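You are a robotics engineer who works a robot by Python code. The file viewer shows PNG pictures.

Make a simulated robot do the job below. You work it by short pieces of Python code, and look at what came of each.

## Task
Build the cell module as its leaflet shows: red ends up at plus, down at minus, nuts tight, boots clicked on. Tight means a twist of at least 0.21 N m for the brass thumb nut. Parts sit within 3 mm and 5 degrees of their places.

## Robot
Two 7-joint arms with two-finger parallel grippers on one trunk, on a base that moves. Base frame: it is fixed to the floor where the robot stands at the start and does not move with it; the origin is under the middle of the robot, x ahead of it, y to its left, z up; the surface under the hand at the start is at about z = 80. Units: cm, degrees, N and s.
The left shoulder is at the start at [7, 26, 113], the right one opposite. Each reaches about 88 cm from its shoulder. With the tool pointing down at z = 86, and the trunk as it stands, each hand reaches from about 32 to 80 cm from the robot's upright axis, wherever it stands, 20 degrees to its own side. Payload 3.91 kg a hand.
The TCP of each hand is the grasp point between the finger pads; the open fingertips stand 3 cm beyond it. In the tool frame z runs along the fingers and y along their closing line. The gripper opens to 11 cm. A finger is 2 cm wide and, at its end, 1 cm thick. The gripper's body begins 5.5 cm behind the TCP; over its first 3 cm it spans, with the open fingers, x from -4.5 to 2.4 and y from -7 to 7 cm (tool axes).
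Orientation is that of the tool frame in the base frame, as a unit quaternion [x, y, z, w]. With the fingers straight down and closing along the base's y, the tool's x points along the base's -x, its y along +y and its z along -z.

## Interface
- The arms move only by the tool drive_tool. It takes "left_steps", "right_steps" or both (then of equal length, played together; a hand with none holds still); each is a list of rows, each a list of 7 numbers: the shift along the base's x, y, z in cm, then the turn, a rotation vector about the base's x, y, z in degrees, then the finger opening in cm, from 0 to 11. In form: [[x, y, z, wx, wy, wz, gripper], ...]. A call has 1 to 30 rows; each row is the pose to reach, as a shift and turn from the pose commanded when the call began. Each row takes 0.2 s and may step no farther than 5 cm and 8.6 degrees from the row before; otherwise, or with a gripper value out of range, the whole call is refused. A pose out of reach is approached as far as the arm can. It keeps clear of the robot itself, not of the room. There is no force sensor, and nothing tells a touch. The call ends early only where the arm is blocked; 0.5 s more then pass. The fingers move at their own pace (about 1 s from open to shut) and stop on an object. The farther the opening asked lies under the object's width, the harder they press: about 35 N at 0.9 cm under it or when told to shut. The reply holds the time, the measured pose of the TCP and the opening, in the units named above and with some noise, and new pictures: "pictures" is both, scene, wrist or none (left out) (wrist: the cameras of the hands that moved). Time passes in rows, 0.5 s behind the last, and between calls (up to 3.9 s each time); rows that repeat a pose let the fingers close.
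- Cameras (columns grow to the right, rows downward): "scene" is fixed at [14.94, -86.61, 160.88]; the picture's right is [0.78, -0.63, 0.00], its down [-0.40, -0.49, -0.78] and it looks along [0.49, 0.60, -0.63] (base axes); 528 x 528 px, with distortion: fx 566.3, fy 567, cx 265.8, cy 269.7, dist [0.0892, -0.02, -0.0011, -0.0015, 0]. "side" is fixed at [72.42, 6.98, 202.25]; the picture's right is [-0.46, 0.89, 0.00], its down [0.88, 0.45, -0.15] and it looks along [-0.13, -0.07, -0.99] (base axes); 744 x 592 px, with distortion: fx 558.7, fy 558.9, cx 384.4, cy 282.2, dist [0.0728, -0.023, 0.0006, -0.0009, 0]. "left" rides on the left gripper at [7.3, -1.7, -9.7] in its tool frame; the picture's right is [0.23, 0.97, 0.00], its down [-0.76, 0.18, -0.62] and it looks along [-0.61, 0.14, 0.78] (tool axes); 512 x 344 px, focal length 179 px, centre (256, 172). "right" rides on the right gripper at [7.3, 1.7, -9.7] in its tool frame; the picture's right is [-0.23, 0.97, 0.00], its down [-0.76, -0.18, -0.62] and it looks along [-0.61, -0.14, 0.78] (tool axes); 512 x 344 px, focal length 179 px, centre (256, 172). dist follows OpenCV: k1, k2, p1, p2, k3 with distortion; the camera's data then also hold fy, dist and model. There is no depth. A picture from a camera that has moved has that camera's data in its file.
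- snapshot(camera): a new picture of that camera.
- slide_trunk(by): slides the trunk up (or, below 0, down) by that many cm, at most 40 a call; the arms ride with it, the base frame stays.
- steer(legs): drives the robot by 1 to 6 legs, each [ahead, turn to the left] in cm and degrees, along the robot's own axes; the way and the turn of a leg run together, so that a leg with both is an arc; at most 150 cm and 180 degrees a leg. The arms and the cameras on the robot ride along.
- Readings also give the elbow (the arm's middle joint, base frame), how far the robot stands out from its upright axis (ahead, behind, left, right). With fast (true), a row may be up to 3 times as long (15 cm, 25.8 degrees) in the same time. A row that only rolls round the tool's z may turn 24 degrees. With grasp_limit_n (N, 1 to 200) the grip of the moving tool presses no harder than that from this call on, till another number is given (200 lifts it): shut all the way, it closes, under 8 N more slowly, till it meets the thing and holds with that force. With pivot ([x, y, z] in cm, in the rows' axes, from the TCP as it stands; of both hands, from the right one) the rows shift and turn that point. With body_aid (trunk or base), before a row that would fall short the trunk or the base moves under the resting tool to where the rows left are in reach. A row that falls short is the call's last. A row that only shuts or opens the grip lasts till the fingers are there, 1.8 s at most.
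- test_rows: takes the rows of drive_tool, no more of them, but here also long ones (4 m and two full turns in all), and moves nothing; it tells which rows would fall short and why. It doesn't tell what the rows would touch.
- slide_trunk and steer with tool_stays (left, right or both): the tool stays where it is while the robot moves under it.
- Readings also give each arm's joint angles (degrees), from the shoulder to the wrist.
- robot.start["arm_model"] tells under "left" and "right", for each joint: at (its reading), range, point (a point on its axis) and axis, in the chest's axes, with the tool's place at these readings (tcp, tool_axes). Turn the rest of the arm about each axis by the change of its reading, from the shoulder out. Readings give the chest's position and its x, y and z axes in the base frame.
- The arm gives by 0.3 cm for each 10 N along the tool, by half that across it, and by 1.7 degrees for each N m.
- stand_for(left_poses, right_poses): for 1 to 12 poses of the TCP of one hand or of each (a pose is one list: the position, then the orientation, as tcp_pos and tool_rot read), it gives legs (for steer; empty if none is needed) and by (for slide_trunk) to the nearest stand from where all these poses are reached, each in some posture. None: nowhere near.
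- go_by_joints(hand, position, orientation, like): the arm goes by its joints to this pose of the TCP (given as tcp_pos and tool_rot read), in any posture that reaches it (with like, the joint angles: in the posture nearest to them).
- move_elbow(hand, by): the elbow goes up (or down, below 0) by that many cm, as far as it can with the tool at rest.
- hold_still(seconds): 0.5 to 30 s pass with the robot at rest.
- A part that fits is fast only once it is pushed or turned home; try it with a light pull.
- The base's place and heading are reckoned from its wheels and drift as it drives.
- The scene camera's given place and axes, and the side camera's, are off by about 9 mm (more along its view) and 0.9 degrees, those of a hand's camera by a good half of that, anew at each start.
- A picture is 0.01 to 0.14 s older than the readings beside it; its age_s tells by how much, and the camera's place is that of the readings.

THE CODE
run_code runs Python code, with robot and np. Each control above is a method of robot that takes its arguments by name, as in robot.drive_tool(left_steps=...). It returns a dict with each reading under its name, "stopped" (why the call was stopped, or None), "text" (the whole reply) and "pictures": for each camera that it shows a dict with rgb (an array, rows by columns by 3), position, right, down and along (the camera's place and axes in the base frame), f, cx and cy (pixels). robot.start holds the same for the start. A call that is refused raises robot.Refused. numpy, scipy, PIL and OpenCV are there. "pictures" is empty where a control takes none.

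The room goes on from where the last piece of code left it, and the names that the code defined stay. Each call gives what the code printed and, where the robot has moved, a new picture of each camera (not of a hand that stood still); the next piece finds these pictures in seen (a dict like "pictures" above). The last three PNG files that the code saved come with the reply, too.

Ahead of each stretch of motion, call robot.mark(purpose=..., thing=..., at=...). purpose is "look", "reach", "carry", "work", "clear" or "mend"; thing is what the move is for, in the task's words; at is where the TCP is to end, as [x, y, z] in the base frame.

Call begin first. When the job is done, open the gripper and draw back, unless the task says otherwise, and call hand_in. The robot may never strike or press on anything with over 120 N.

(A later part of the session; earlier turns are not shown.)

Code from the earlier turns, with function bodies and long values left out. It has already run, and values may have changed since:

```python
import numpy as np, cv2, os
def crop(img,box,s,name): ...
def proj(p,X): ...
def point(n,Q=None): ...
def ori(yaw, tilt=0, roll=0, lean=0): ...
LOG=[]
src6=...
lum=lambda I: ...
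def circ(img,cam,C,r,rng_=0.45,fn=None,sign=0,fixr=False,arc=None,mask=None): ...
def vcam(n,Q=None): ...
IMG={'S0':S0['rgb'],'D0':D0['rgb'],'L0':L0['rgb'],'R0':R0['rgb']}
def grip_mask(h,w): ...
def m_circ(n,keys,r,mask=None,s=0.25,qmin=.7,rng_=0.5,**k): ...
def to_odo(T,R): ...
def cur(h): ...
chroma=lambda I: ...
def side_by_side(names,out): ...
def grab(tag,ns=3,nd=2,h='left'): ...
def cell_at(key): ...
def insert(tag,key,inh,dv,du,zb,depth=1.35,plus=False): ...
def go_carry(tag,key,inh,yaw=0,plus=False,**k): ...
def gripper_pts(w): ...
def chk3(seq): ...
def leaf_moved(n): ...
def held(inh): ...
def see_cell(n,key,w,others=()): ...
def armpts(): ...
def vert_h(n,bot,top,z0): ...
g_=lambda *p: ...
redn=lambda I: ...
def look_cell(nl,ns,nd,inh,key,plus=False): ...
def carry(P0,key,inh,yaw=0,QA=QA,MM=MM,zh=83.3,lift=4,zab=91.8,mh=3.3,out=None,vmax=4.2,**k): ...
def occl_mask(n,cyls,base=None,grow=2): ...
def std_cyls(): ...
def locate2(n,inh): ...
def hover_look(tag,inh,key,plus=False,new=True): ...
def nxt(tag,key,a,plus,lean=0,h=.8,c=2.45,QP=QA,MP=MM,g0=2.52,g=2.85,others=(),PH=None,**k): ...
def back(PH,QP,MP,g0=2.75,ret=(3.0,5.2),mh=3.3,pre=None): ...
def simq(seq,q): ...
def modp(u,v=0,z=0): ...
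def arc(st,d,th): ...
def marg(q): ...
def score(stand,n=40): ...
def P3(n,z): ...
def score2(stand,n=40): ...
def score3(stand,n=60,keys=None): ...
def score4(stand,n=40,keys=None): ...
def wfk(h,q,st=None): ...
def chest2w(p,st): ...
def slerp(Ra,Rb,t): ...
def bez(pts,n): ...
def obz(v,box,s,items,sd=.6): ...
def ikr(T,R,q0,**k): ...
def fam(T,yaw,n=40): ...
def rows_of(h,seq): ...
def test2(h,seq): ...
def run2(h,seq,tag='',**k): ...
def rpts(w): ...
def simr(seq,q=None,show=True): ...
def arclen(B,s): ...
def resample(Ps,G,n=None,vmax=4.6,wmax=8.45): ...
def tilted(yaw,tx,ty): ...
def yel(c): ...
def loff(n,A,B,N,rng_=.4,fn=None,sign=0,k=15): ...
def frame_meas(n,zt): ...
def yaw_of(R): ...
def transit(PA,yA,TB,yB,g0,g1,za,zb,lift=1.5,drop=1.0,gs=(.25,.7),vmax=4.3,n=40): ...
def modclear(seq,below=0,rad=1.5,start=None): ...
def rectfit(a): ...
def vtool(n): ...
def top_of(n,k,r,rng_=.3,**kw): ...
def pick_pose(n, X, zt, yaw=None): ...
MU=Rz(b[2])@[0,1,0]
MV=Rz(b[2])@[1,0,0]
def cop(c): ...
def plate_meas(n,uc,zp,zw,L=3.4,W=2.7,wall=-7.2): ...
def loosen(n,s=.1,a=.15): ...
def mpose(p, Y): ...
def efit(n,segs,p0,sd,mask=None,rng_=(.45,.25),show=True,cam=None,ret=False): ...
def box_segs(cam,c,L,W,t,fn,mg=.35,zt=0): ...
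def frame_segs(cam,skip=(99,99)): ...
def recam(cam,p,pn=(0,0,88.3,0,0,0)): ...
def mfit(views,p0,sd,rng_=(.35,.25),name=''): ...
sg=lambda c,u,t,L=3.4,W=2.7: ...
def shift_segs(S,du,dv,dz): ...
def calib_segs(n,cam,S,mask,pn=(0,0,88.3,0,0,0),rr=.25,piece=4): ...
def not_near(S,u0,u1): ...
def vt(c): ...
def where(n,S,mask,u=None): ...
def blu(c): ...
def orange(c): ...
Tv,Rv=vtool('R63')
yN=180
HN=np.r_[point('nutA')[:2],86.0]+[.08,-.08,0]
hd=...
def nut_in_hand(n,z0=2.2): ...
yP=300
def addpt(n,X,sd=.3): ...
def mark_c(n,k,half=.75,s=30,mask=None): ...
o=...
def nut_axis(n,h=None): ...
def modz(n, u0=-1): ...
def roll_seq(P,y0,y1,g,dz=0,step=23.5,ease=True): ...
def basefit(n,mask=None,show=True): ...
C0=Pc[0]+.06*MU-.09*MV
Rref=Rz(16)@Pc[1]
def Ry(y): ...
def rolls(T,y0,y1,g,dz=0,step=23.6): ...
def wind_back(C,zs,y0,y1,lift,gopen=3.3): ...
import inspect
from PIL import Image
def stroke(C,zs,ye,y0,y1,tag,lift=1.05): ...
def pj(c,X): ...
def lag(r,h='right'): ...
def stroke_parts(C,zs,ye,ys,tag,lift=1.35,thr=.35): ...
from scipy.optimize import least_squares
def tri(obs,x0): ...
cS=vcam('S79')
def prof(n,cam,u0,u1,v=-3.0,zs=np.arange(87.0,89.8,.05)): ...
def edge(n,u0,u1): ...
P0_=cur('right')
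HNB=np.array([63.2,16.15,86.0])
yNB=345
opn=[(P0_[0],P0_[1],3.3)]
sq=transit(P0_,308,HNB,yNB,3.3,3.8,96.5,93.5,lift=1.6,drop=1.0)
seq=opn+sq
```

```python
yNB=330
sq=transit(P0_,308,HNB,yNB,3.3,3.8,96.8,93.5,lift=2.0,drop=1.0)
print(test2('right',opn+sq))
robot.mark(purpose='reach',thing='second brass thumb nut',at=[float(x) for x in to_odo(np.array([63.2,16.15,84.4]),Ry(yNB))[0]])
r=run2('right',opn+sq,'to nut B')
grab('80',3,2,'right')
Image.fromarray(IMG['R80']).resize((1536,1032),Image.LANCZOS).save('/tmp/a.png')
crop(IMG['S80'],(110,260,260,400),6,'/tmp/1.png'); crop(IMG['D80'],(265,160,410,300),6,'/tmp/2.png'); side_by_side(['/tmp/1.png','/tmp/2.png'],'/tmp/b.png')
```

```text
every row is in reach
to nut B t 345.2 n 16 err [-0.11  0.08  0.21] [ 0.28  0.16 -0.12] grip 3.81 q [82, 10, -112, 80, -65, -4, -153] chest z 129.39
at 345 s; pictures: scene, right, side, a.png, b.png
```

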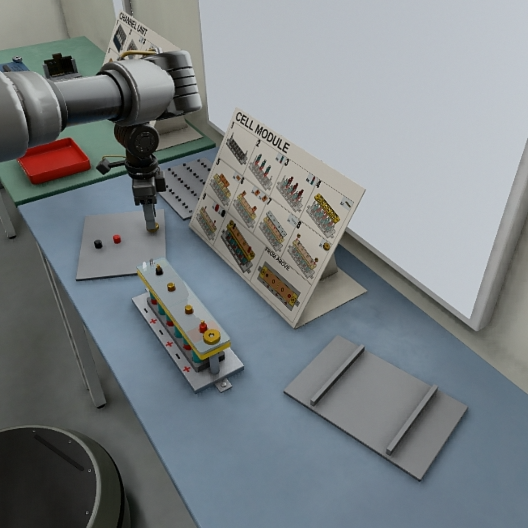

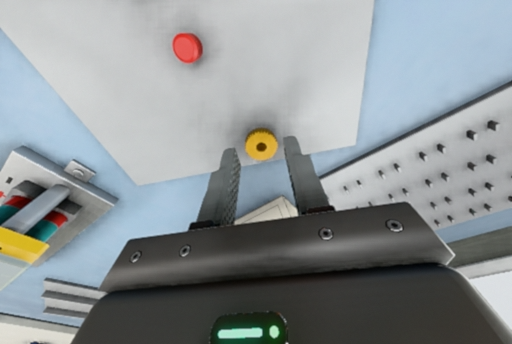

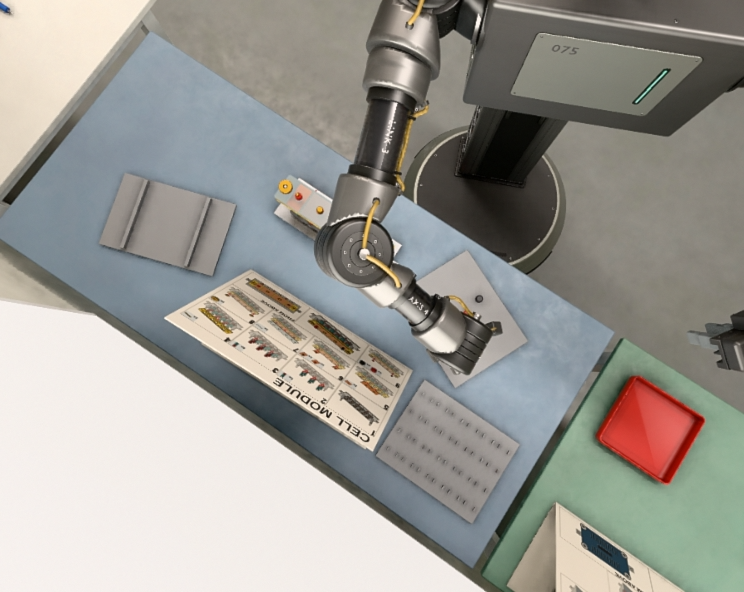

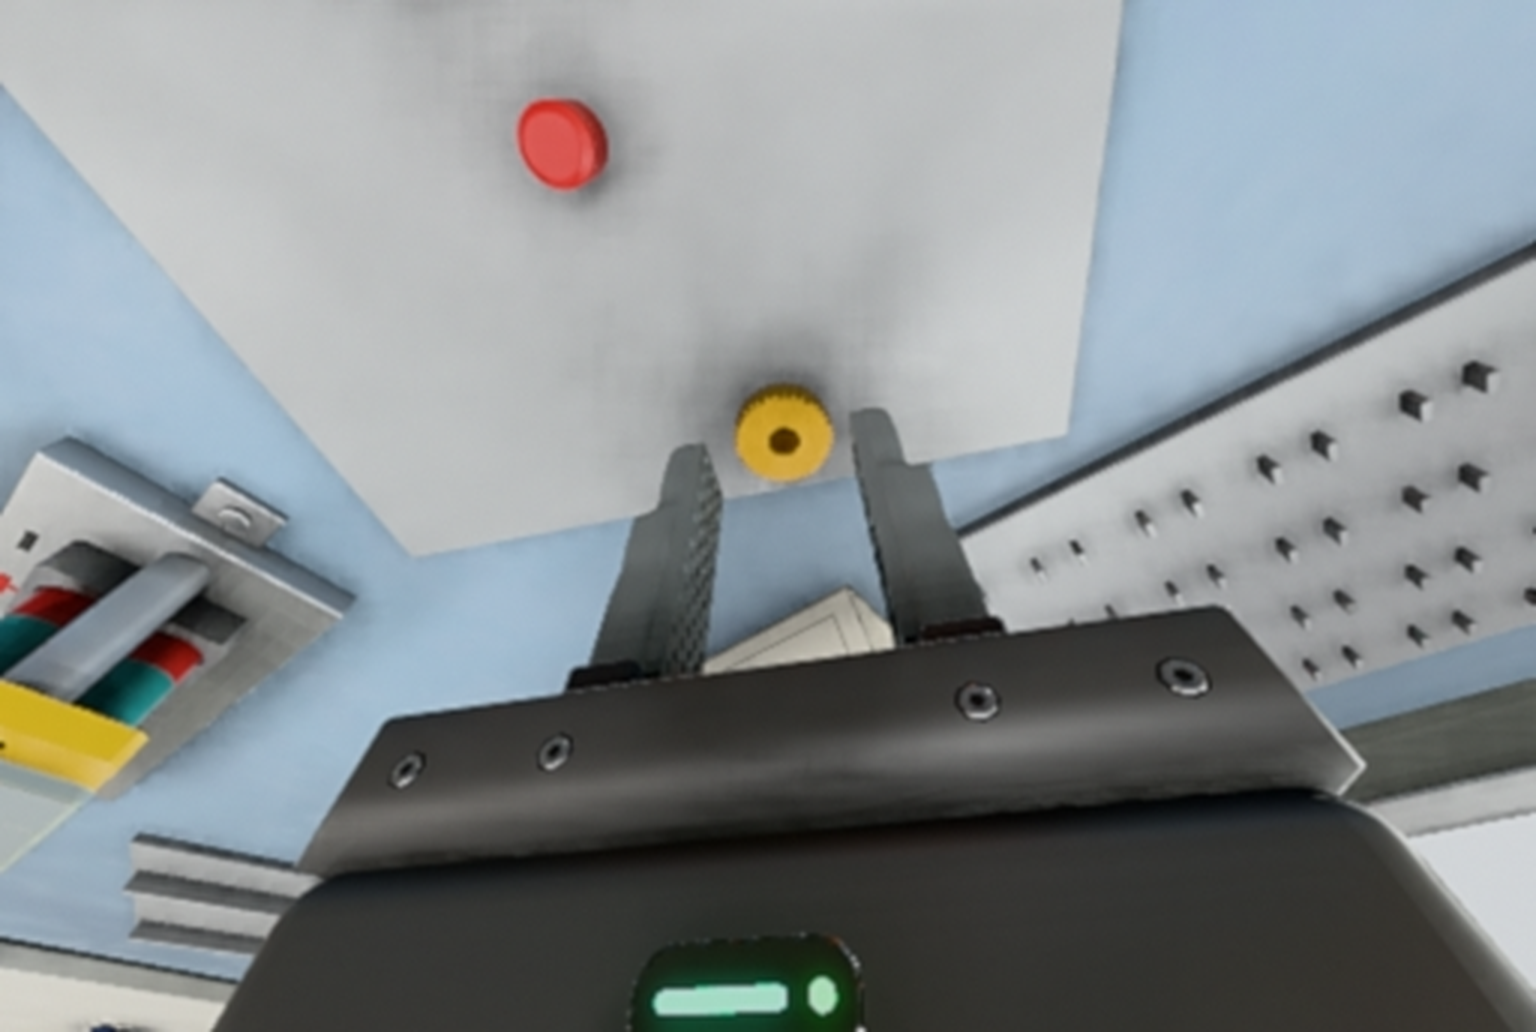

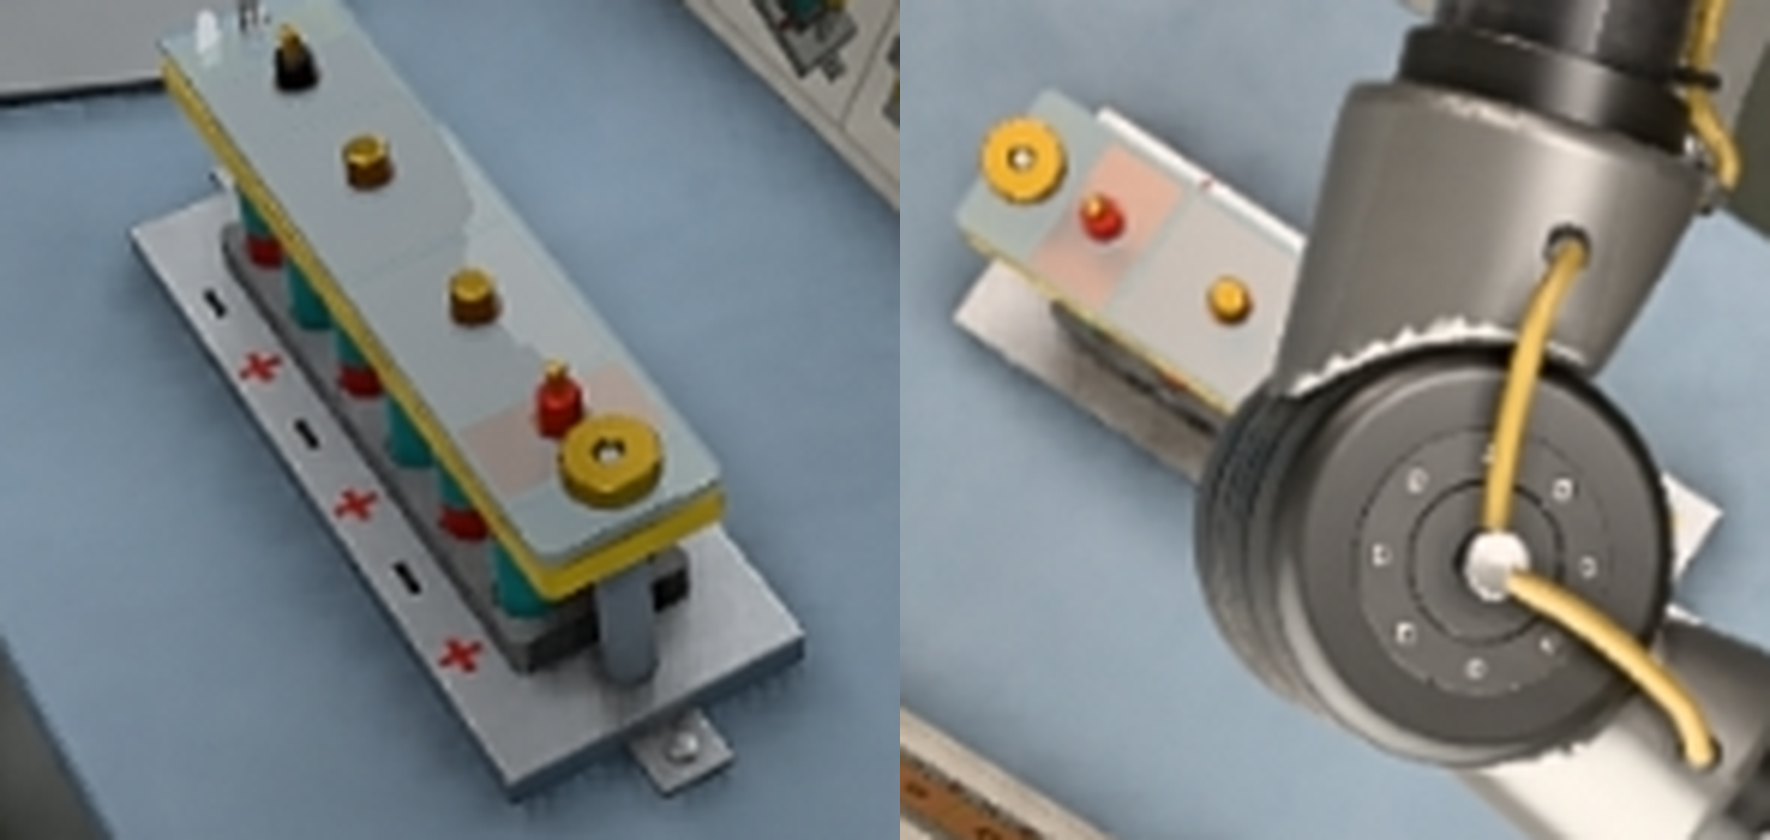

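```python
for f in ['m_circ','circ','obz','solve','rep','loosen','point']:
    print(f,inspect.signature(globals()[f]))
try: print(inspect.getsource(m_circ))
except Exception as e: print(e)
cam=vcam('R80')
o=circ(IMG['R80'],cam,point('nutB'),.44,rng_=.3,fn=lum,sign=1); print(o)
Tv,Rv=vtool('R80'); print(Tv,Tv+Rv@[0,0,2.92],cur('right')[0])
o2=circ(IMG['R80'],cam,point('bootR'),.75,rng_=.3,fn=chroma,sign=-1); print(o2,point('bootR'))
```

```text
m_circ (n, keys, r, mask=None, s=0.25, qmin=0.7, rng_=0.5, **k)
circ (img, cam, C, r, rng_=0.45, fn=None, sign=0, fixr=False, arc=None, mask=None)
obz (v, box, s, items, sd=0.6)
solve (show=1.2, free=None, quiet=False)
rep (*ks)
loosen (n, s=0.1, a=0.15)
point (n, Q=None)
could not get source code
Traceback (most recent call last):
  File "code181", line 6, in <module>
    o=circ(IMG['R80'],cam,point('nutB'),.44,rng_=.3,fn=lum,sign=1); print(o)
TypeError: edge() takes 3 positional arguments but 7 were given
at 345 s; pictures: none, as the robot has not moved
```

```python
import re
srcs={k:v for k,v in globals().items() if k.startswith('src') and isinstance(v,str)}
exec(re.search(r'^def edge\(.*?(?=^\S)',src6+'\nX',re.S|re.M).group(0))
o=circ(IMG['R80'],cam,point('nutB'),.44,rng_=.3,fn=lum,sign=1); print(o)
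Tv,Rv=vtool('R80'); print(Tv,Tv+Rv@[0,0,2.92],cur('right')[0])
o2=circ(IMG['R80'],cam,point('bootR'),.7,rng_=.2); print(o2,point('bootR'))
# same measure for nut A at its hover, for reference
for n in ['R66']:
    oa=circ(IMG[n],vcam(n),point('nutA'),.44,rng_=.3,fn=lum,sign=1); Ta,Ra=vtool(n); print(n,oa,Ta,Ra.T@(oa[0]-Ta))
print(Rv.T@(o[0]-Tv))
```

```text
(array([63.12, 16.19, 82.2 ]), np.float64(0.4480570390116051), 1.0)
[63.01 16.16 86.18] [63.01 16.17 83.26] [63.2  16.15 86.  ]
(array([54.54, 17.46, 82.11]), np.float64(0.7901682102699232), 0.6458333333333334) [54.57 17.48 82.11]
R66 (array([60.78, 11.55, 82.2 ]), np.float64(0.4499745762542765), 0.8125) [60.92 11.58 84.56] [-0.14  0.03  2.36]
[-0.09  0.07  3.97]
at 345 s; pictures: none, as the robot has not moved
```

```python
Pc=cur('right'); PGB=(Pc[0]+[.07,-.02,-1.77],Pc[1])
seq=[(PGB[0]+[0,0,.6],PGB[1],3.8),(PGB[0],PGB[1],3.8),(PGB[0],PGB[1],3.4),(PGB[0],PGB[1],0)]
r=run2('right',seq,'grip nut B',grasp_limit_n=22)
grab('81',2,0,'right'); nut_in_hand('R81'); print(vtool('R81')[0])
crop(IMG['R81'],(200,90,340,200),6,'/tmp/1.png'); crop(IMG['R67'],(200,90,340,200),6,'/tmp/2.png'); side_by_side(['/tmp/1.png','/tmp/2.png'],'/tmp/a.png')
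nut_in_hand('R67');nut_in_hand('R68')
```

```text
grip nut B t 347.4 n 4 err [-0.19  0.14  0.12] [ 0.28  0.16 -0.12] grip 2.69 q [80, 10, -113, 77, -63, -4, -154] chest z 129.39
R81 hole in tool frame [-0.01  0.02  2.2 ] [0.46 1.  ]
[63.14 16.22 84.41]
R67 hole in tool frame [-0.    0.06  2.2 ] [0.42 0.85]
R68 hole in tool frame [0.   0.06 2.2 ] [0.42 0.81]
at 347 s; pictures: scene, right, side, a.png
```

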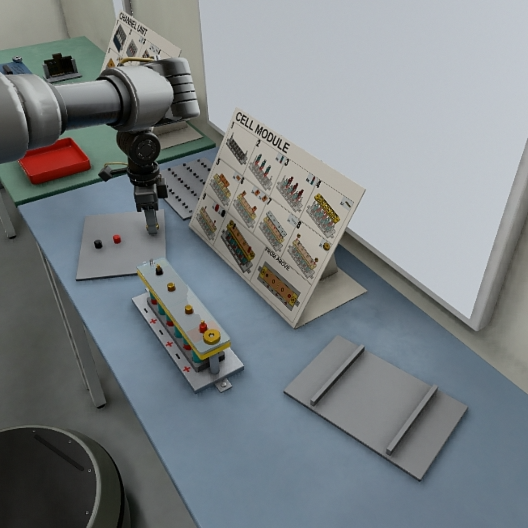

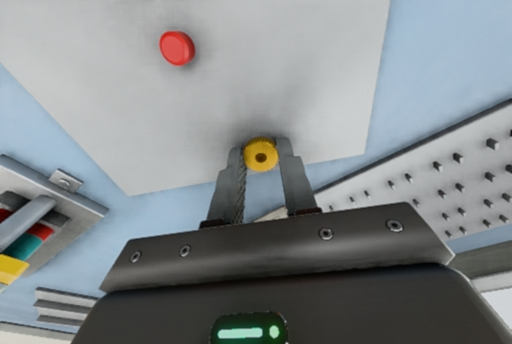

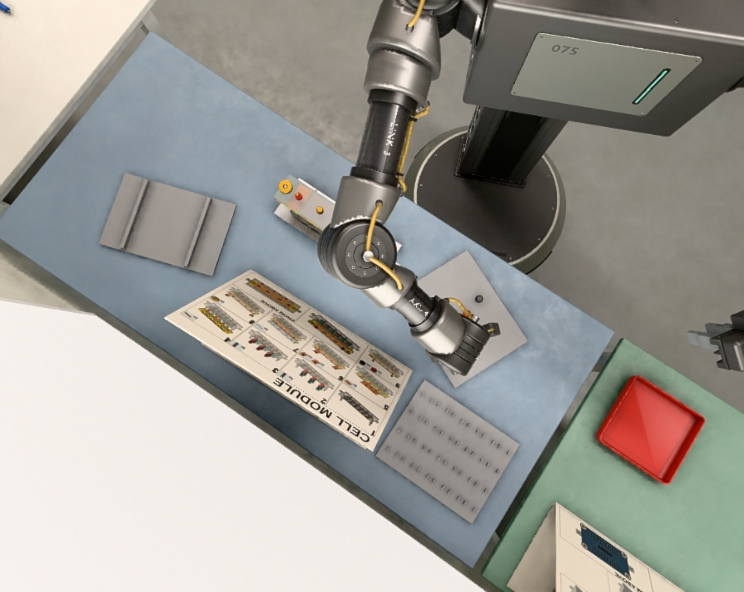

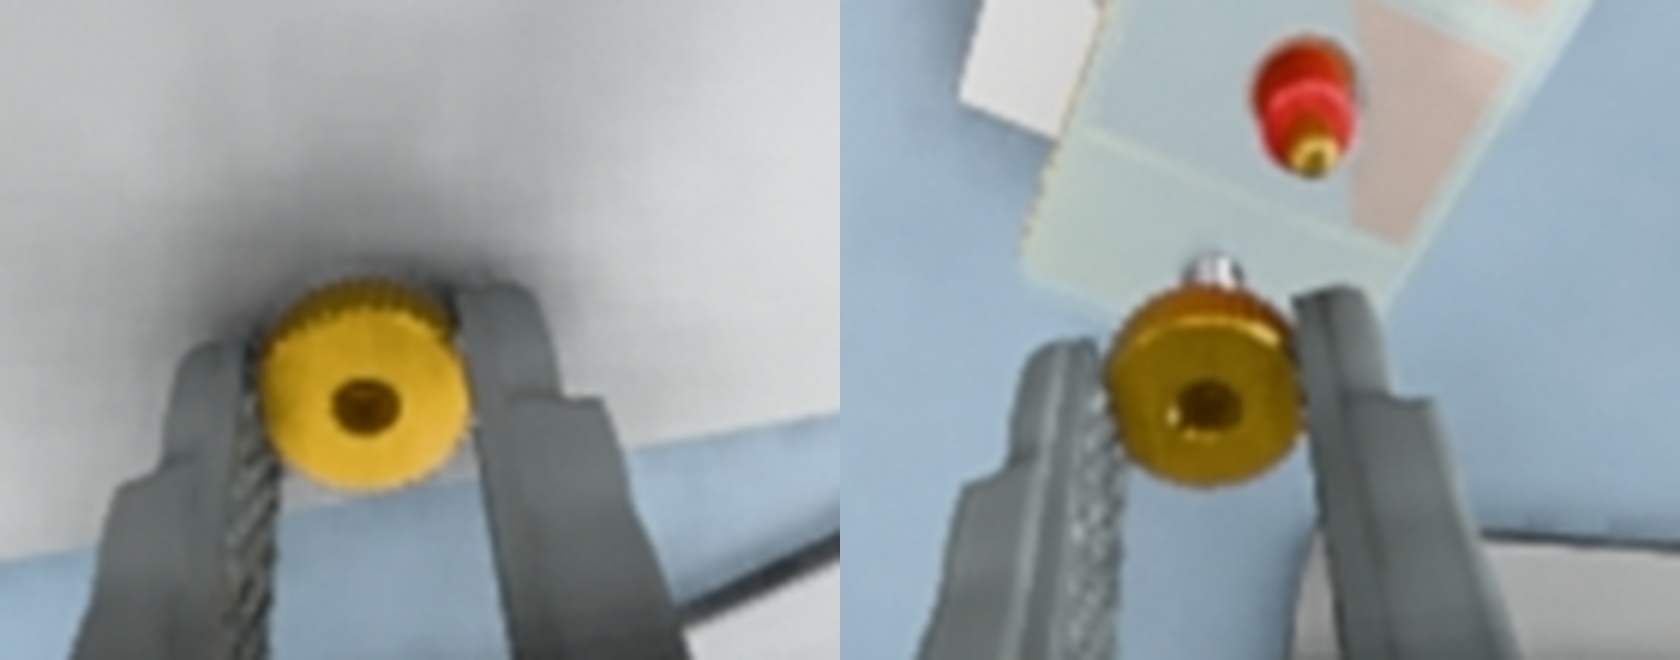

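```python
print(modp(-12.2,0,0),C0,modp(12.2,0,0))
HP1=modp(12.2,0,94.35)+np.r_[(C0-modp(-12.2,0,0))[:2]*.7,0]; yP1=345
sq=transit(cur('right'),330,HP1,yP1,0,0,96.5,97.6,lift=1.5,drop=1.0)
modclear(sq,below=.85); Q=simr(sq); print(test2('right',sq))
for T,R,g in sq: print(np.round(T,1),round(yaw_of(R)%360),round(g,1))
```

```text
[ 49.7  -28.49   0.  ] [ 49.82 -28.56  93.09] [52.26 -4.22  0.  ]
clear [-0.1  1.7  4.6  8.  10.5  7.9  4.9  2.7  1.5  0.3]
q end [  90.   42. -113.  132.  -73.  -15. -150.] min [  81.   10. -113.   78.  -74.  -15. -154.] max [  94.   42. -108.  134.  -65.   -2. -146.] err 0.00 hand-leaf 7.6 arm-leaf 16.5 wb 29.7
every row is in reach
[63.3 16.1 85.7] 330 0.0
[63.2 16.  88.4] 331 0.0
[62.6 14.8 92.1] 333 0.0
[61.1 12.  94.8] 335 0.0
[59.1  8.4 96.2] 338 0.0
[57.1  4.7 96.8] 340 0.0
[55.1  0.9 97. ] 343 0.0
[53.4 -2.4 96.8] 345 0.0
[52.4 -4.2 95.6] 345 0.0
[52.3 -4.3 94.4] 345 0.0
at 347 s; pictures: scene, side
```

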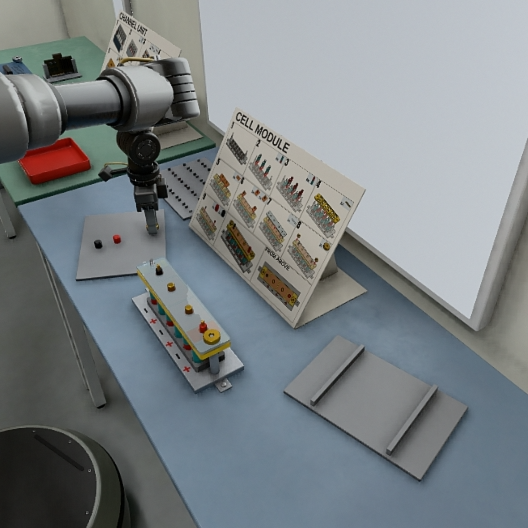

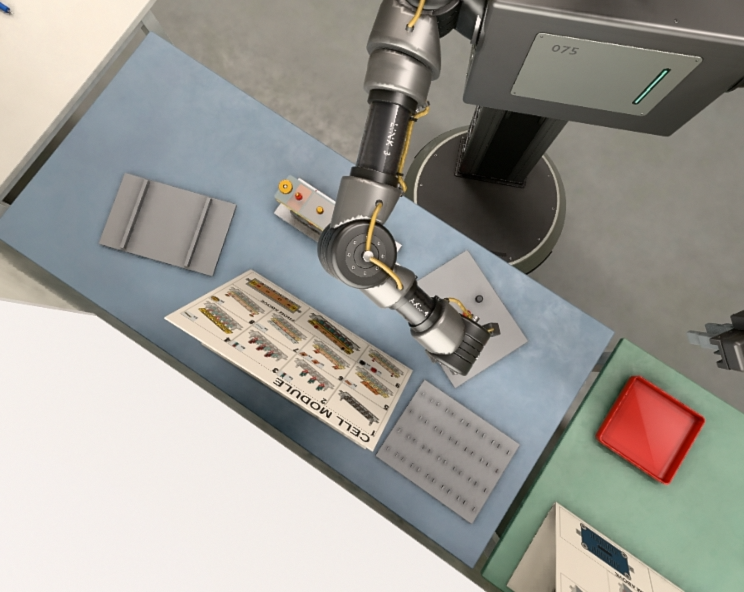

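```python
yP1=354
sq=transit(cur('right'),330,HP1,yP1,0,0,96.5,97.6,lift=1.5,drop=1.0); print(test2('right',sq))
robot.mark(purpose='carry',thing='second brass thumb nut',at=[float(x) for x in to_odo(HP1-[0,0,1.25],Ry(yP1))[0]])
r=run2('right',sq,'carry nut B')
grab('82',3,2,'right'); nut_in_hand('R82'); print(vtool('R82')[0], nut_axis('R82'))
Image.fromarray(IMG['R82']).resize((1536,1032),Image.LANCZOS).save('/tmp/a.png')
crop(IMG['R82'],(200,90,340,200),8,'/tmp/b.png')
crop(IMG['S82'],(120,220,210,310),10,'/tmp/c.png')
```

```text
every row is in reach
carry nut B t 349.9 n 10 err [-0.08 -0.05 -0.01] [ 0.23 -0.01 -0.16] grip 2.69 q [94, 41, -119, 133, -68, -15, -158] chest z 129.12
R82 hole in tool frame [-0.02  0.01  2.2 ] [0.45 1.  ]
[52.16 -4.17 94.44] [array([12.3 , -0.08, 92.24]), array([12.3 , -0.08, 90.64])]
at 350 s; pictures: scene, right, side, a.png, b.png, c.png
```

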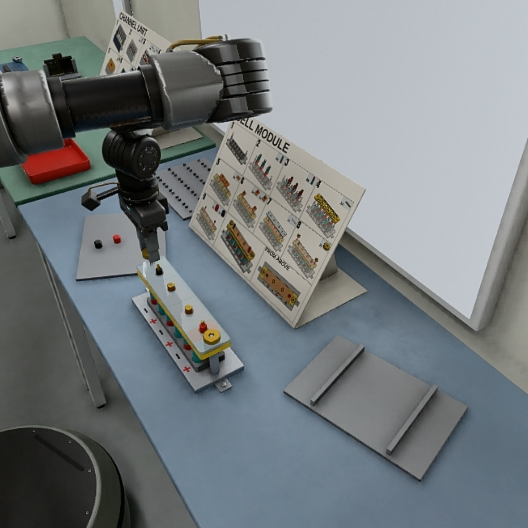

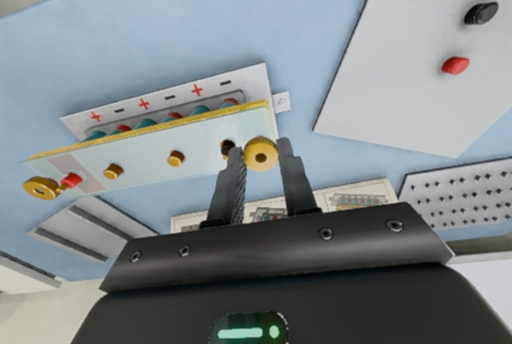

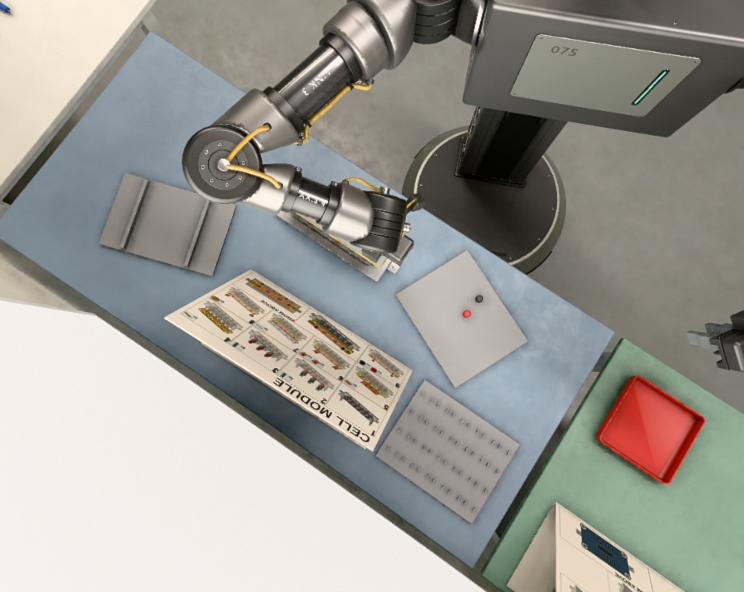

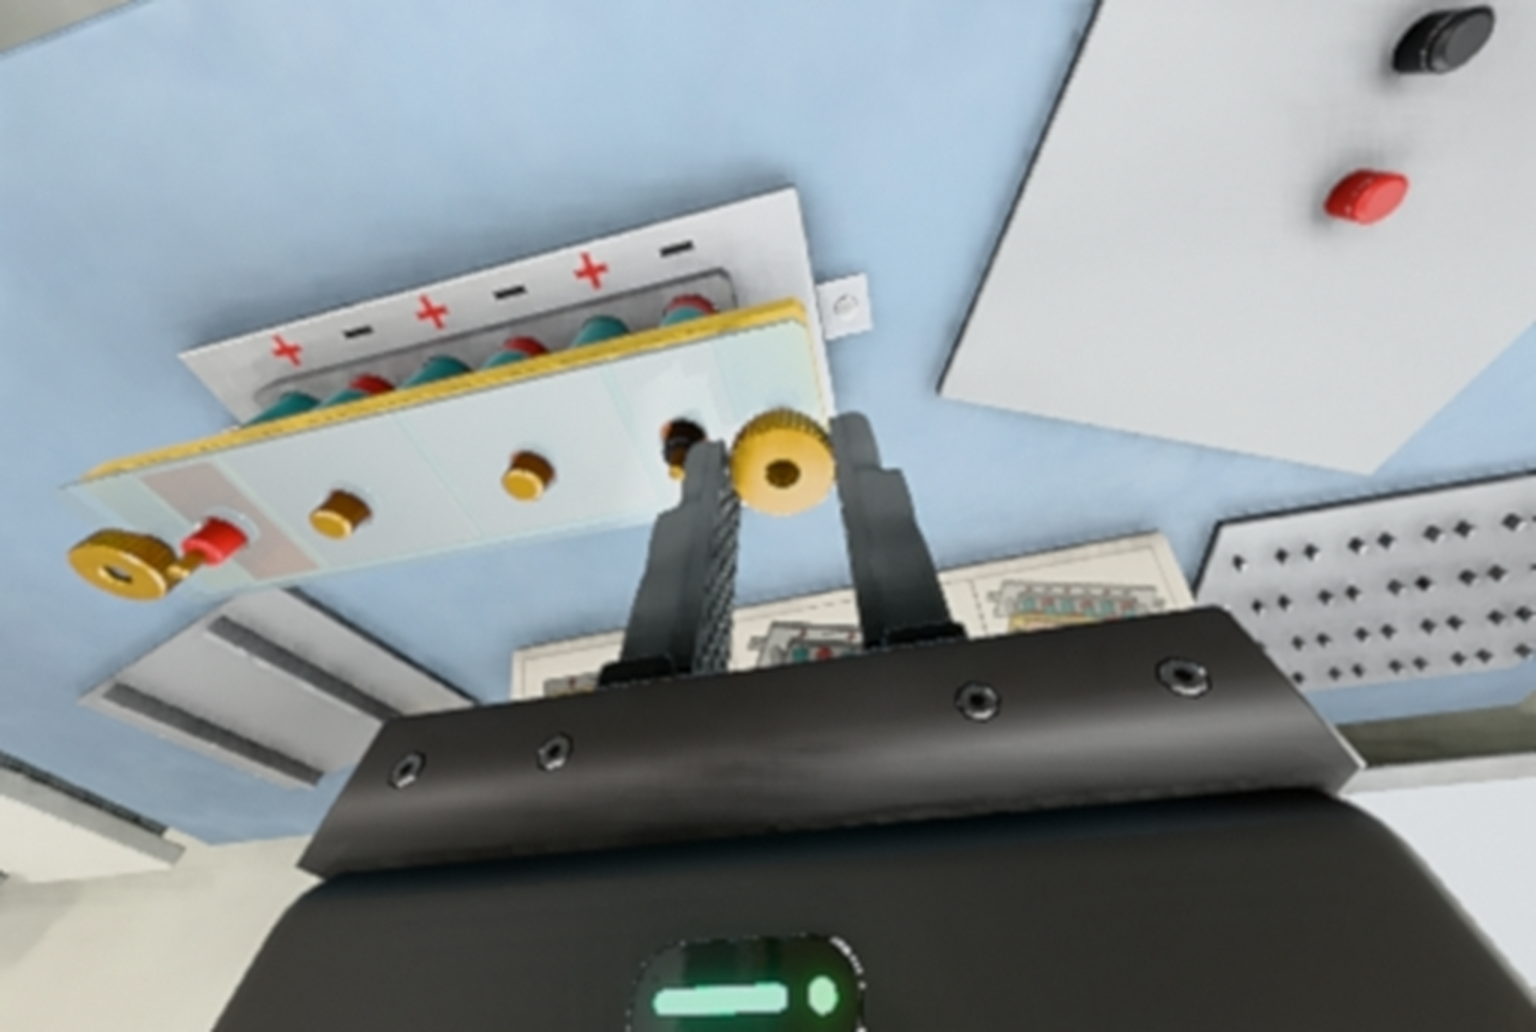

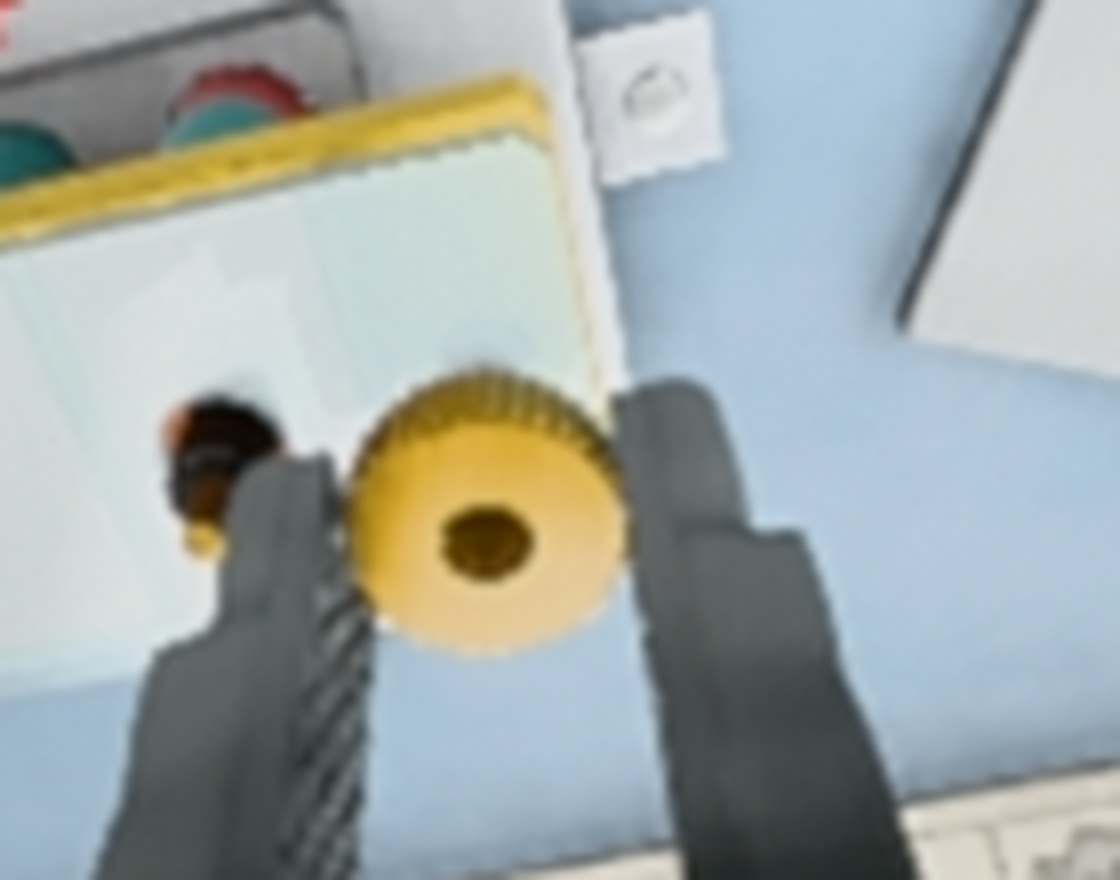

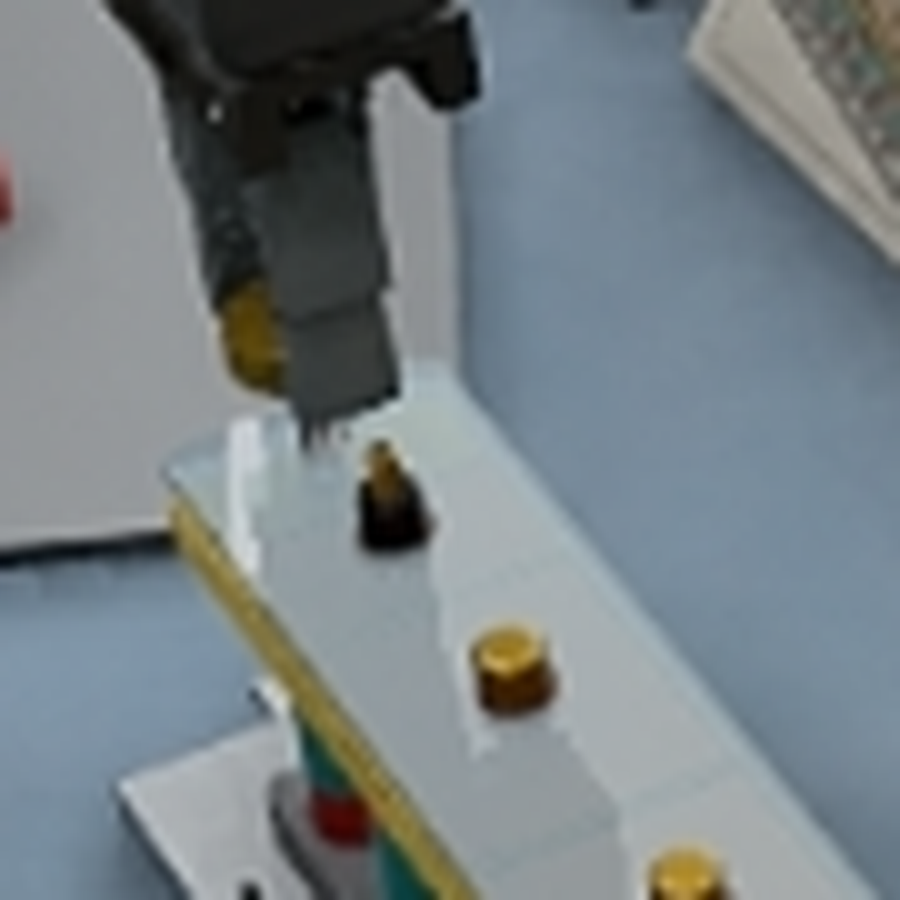

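```python
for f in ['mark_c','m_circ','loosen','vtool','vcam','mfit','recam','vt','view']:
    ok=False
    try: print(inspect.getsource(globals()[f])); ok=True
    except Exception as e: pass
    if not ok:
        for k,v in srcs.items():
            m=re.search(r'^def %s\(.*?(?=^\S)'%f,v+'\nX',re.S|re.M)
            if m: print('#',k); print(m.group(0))
toM=lambda X:(np.asarray(X)-modp(0,0,0))@np.c_[MU,MV,[0,0,1]]
for k in ['plus0','min1','plus2','min3','plus4','min5','kA','kB','sR','sK','P0','P1','post0top','post1top','bc0','bc1','bc2','bc3']: print(k,np.round(toM(point(k)),2))
```

```text
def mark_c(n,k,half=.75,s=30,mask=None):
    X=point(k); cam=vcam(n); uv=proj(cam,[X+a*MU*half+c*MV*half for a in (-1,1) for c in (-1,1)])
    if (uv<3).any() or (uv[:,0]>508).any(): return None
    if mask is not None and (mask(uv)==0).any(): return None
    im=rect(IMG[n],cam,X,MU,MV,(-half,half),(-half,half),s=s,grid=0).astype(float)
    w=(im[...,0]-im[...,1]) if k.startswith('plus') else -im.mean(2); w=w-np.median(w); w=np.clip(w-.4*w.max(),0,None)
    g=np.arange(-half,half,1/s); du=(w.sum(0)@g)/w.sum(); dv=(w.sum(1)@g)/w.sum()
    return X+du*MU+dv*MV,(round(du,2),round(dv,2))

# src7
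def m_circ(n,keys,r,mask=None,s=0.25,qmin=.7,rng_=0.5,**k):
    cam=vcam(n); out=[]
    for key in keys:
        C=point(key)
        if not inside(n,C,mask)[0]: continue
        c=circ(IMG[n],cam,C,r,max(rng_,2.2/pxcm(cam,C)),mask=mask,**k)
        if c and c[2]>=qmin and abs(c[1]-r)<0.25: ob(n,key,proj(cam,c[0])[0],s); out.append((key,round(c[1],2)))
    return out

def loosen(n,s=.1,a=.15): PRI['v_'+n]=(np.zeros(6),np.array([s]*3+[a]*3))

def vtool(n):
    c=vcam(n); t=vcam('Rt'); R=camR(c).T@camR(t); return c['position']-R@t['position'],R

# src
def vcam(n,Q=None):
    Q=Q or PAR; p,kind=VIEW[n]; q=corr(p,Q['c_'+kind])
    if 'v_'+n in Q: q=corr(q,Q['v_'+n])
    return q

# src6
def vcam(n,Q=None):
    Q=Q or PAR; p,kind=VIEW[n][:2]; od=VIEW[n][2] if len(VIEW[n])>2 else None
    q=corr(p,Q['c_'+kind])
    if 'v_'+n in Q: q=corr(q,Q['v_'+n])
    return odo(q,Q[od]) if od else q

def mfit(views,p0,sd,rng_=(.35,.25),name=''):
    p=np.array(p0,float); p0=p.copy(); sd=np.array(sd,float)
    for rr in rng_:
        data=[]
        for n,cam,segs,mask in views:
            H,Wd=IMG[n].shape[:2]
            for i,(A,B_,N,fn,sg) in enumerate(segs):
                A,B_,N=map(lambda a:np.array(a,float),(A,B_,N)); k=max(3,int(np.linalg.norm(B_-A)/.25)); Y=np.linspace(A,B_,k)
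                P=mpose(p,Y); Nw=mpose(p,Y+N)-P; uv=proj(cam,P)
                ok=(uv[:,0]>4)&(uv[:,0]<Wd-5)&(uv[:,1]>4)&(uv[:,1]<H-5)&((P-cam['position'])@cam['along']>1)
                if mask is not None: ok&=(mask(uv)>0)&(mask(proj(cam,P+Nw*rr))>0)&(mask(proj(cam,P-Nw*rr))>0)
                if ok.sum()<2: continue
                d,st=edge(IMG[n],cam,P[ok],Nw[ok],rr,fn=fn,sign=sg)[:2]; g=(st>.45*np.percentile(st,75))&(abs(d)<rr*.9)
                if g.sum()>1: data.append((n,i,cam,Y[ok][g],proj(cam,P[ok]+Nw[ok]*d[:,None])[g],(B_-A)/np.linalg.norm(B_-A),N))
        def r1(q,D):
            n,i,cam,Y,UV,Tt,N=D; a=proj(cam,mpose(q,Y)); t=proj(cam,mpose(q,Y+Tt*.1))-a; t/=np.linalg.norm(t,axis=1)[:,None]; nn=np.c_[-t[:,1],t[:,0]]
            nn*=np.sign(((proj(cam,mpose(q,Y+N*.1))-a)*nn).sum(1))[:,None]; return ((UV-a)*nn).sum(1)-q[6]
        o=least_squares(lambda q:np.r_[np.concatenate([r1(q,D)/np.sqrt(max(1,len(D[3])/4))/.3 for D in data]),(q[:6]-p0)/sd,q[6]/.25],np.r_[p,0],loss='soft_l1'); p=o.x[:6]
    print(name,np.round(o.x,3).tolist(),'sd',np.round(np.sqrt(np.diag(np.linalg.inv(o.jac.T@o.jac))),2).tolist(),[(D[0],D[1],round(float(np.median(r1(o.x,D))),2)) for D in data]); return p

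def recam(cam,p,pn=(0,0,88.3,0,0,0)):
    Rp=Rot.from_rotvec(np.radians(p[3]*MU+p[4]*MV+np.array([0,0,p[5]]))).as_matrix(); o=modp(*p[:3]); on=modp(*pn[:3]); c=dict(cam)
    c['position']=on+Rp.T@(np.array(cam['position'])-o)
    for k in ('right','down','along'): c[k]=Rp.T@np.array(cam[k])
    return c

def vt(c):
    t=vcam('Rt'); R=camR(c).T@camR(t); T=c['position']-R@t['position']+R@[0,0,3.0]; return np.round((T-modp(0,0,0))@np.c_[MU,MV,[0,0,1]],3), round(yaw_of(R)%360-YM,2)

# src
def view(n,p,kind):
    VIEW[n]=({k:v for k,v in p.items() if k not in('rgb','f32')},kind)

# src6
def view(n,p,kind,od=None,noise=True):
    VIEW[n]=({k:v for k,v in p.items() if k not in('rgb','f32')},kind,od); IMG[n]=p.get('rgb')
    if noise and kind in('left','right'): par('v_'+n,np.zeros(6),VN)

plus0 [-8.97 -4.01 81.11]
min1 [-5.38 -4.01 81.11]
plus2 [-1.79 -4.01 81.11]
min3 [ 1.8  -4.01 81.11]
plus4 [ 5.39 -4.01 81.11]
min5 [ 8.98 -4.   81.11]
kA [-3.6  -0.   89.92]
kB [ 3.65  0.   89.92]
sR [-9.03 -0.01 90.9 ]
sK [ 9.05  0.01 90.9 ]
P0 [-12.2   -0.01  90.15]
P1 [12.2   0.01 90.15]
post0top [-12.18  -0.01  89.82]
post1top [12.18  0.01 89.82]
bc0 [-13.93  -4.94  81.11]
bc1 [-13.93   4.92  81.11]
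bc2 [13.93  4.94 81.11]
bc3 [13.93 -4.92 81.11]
at 350 s; pictures: none, as the robot has not moved
```

```python
MK=['plus0','min1','plus2','min3','plus4','min5']
def locate(n,w=2.6,extra=(),show=True,knobs=('kA','kB')):
    cam=vcam(n); mk=grip_mask('right',w); ob_=[]
    for k in MK:
        m=mark_c(n,k,mask=mk)
        if m is not None: ob_.append((k,point(k),proj(cam,m[0])[0],.25))
    for k in knobs:
        uv=proj(cam,point(k))
        if (uv<8).any() or uv[0,0]>504 or mk(uv)[0]==0: continue
        c=circ(IMG[n],cam,point(k),.55,rng_=.3,fn=lum,sign=-1,mask=mk)
        if c and c[2]>.5: ob_.append((k+'%.2f'%c[1],point(k),proj(cam,c[0])[0],.3))
    for k,X,uv in extra: ob_.append((k,X,np.array(uv),.3))
    def res(p):
        c=recam(cam,p); return np.r_[np.concatenate([(proj(c,X)[0]-uv)/s for k,X,uv,s in ob_]),(p-[0,0,88.3,0,0,0])/[.15,.15,.1,.12,.12,.25]]
    o=least_squares(res,[0,0,88.3,0,0,0],loss='soft_l1'); c=recam(cam,o.x)
    if show: print(n,'tip',vt(c)[0],'nominal',vt(cam)[0],'p',np.round(o.x,2),[(k,np.round(proj(c,X)[0]-uv,1).tolist()) for k,X,uv,s in ob_])
    return c
for n in ['Rn3','R74','R75','R76','R82']: cc=locate(n)
```

```text
Rn3 tip [-12.21  -0.1   89.93] nominal [-12.29  -0.08  89.91] p [-0.09 -0.   88.26 -0.11 -0.09  0.1 ] [('plus0', [0.1, 0.0]), ('min1', [0.2, -0.2]), ('plus2', [-0.1, -0.1]), ('kA0.52', [-0.1, 0.8])]
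R74 tip [-12.2   -0.07  89.88] nominal [-12.28  -0.1   89.95] p [-0.08 -0.03 88.37  0.01 -0.   -0.  ] [('plus0', [0.1, 0.0]), ('min1', [0.1, -0.1]), ('plus2', [-0.2, 0.1])]
R75 tip [-12.22  -0.05  89.95] nominal [-12.26   0.01  89.99] p [-0.03  0.06 88.33 -0.06 -0.06  0.03] [('plus0', [0.2, 0.1]), ('min1', [0.2, -0.4]), ('plus2', [-0.3, -0.1]), ('kA0.54', [-0.1, 0.2])]
R76 tip [-12.24  -0.09  89.67] nominal [-12.31  -0.15  89.66] p [-0.06 -0.05 88.33  0.01  0.21 -0.03] [('plus0', [0.2, 0.1]), ('min1', [0.2, -0.0]), ('plus2', [-0.4, -0.1]), ('min3', [-0.1, -0.1]), ('plus4', [-0.2, -0.1]), ('min5', [0.0, -0.0]), ('kA0.50', [0.1, 0.9])]
R82 tip [12.17 -0.1  91.45] nominal [12.24 -0.1  91.44] p [ 0.06 -0.01 88.33  0.04 -0.18 -0.05] [('plus0', [0.2, -0.1]), ('min1', [0.2, -0.2]), ('plus2', [0.2, 0.1]), ('min3', [0.0, -0.1]), ('plus4', [-0.1, -0.0]), ('min5', [-0.2, 0.0]), ('kA0.55', [-0.5, 0.5])]
at 350 s; pictures: none, as the robot has not moved
```

```python
B0=HP1+MU*.04+MV*.04; B0[2]=93.4
seq=[(B0+[0,0,.6],Ry(yP1),0),(B0+[0,0,.25],Ry(yP1),0),(B0,Ry(yP1),0)]
r=run2('right',seq,'nut B on post')
grab('83',2,0,'right'); nut_in_hand('R83'); locate('R83')
crop(IMG['R83'],(200,90,340,200),8,'/tmp/b.png')
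```

```text
nut B on post t 351.0 n 3 err [-0.16  0.02  0.06] [ 0.23 -0.01 -0.16] grip 2.69 q [93, 41, -119, 132, -68, -16, -159] chest z 129.11
R83 hole in tool frame [-0.02  0.01  2.2 ] [0.45 1.  ]
R83 tip [12.21 -0.03 90.39] nominal [12.17 -0.03 90.53] p [-0.04 -0.03 88.44  0.01 -0.02 -0.1 ] [('plus0', [0.1, -0.1]), ('min1', [-0.1, -0.0]), ('plus2', [0.2, 0.1]), ('min3', [-0.0, -0.1]), ('plus4', [-0.0, 0.1]), ('min5', [-0.1, -0.1])]
at 351 s; pictures: scene, right, side, b.png
```

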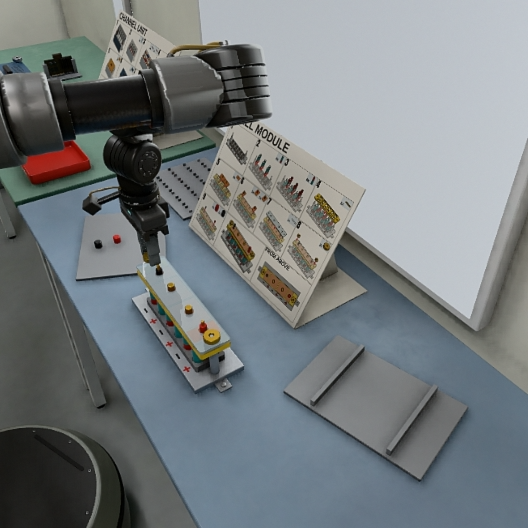

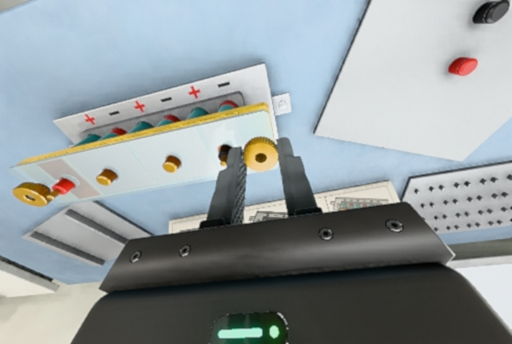

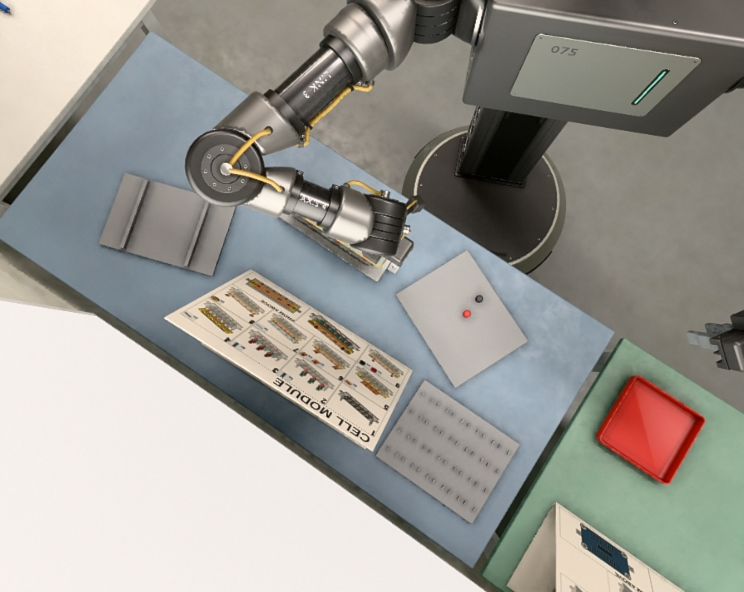

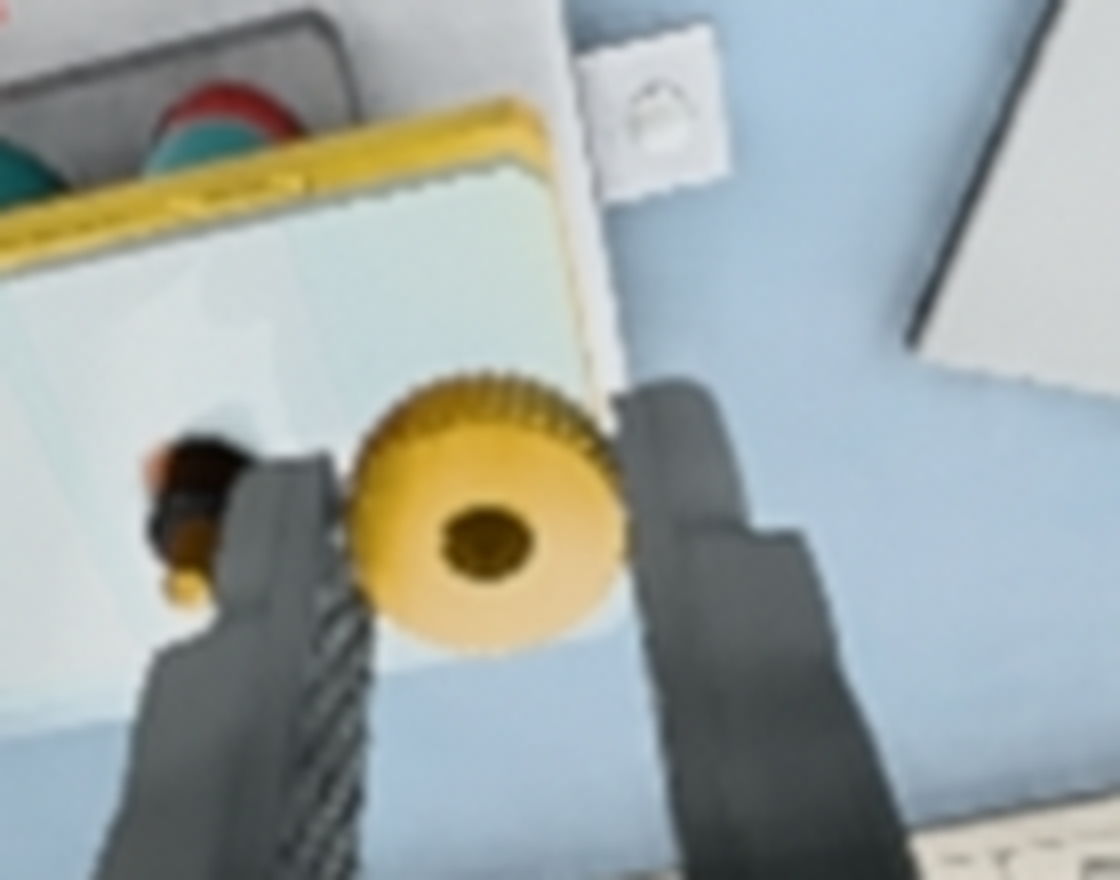

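```python
B1=B0.copy(); B1[2]=92.98
seq=[(B1+[0,0,.15],Ry(yP1),0),(B1,Ry(yP1),0)]+rolls(B1,yP1,32,0,dz=-.06); print(test2('right',seq))
robot.mark(purpose='work',thing='second brass thumb nut',at=[float(x) for x in to_odo(B1,Ry(32))[0]])
r=run2('right',seq,'B stroke 1'); B1=B1+[0,0,-.06]
grab('84',2,0,'right'); nut_in_hand('R84'); locate('R84')
crop(IMG['R84'],(200,90,340,200),8,'/tmp/b.png')
```

```text
every row is in reach
B stroke 1 t 354.6 n 16 err [-0.13  0.02  0.09] [0.   0.   0.05] grip 2.68 q [91, 41, -117, 131, -69, -17, 162] chest z 129.43
R84 hole in tool frame [0.01 0.01 2.2 ] [0.45 0.98]
R84 tip [12.16  0.05 89.86] nominal [12.22  0.02 89.91] p [ 0.06 -0.02 88.36 -0.05 -0.03  0.08] [('min3', [-0.2, -0.2]), ('plus4', [0.0, 0.2]), ('min5', [0.1, -0.2]), ('kA0.72', [0.3, -0.2]), ('kB0.56', [-0.3, 1.0])]
at 355 s; pictures: scene, right, side, b.png
```

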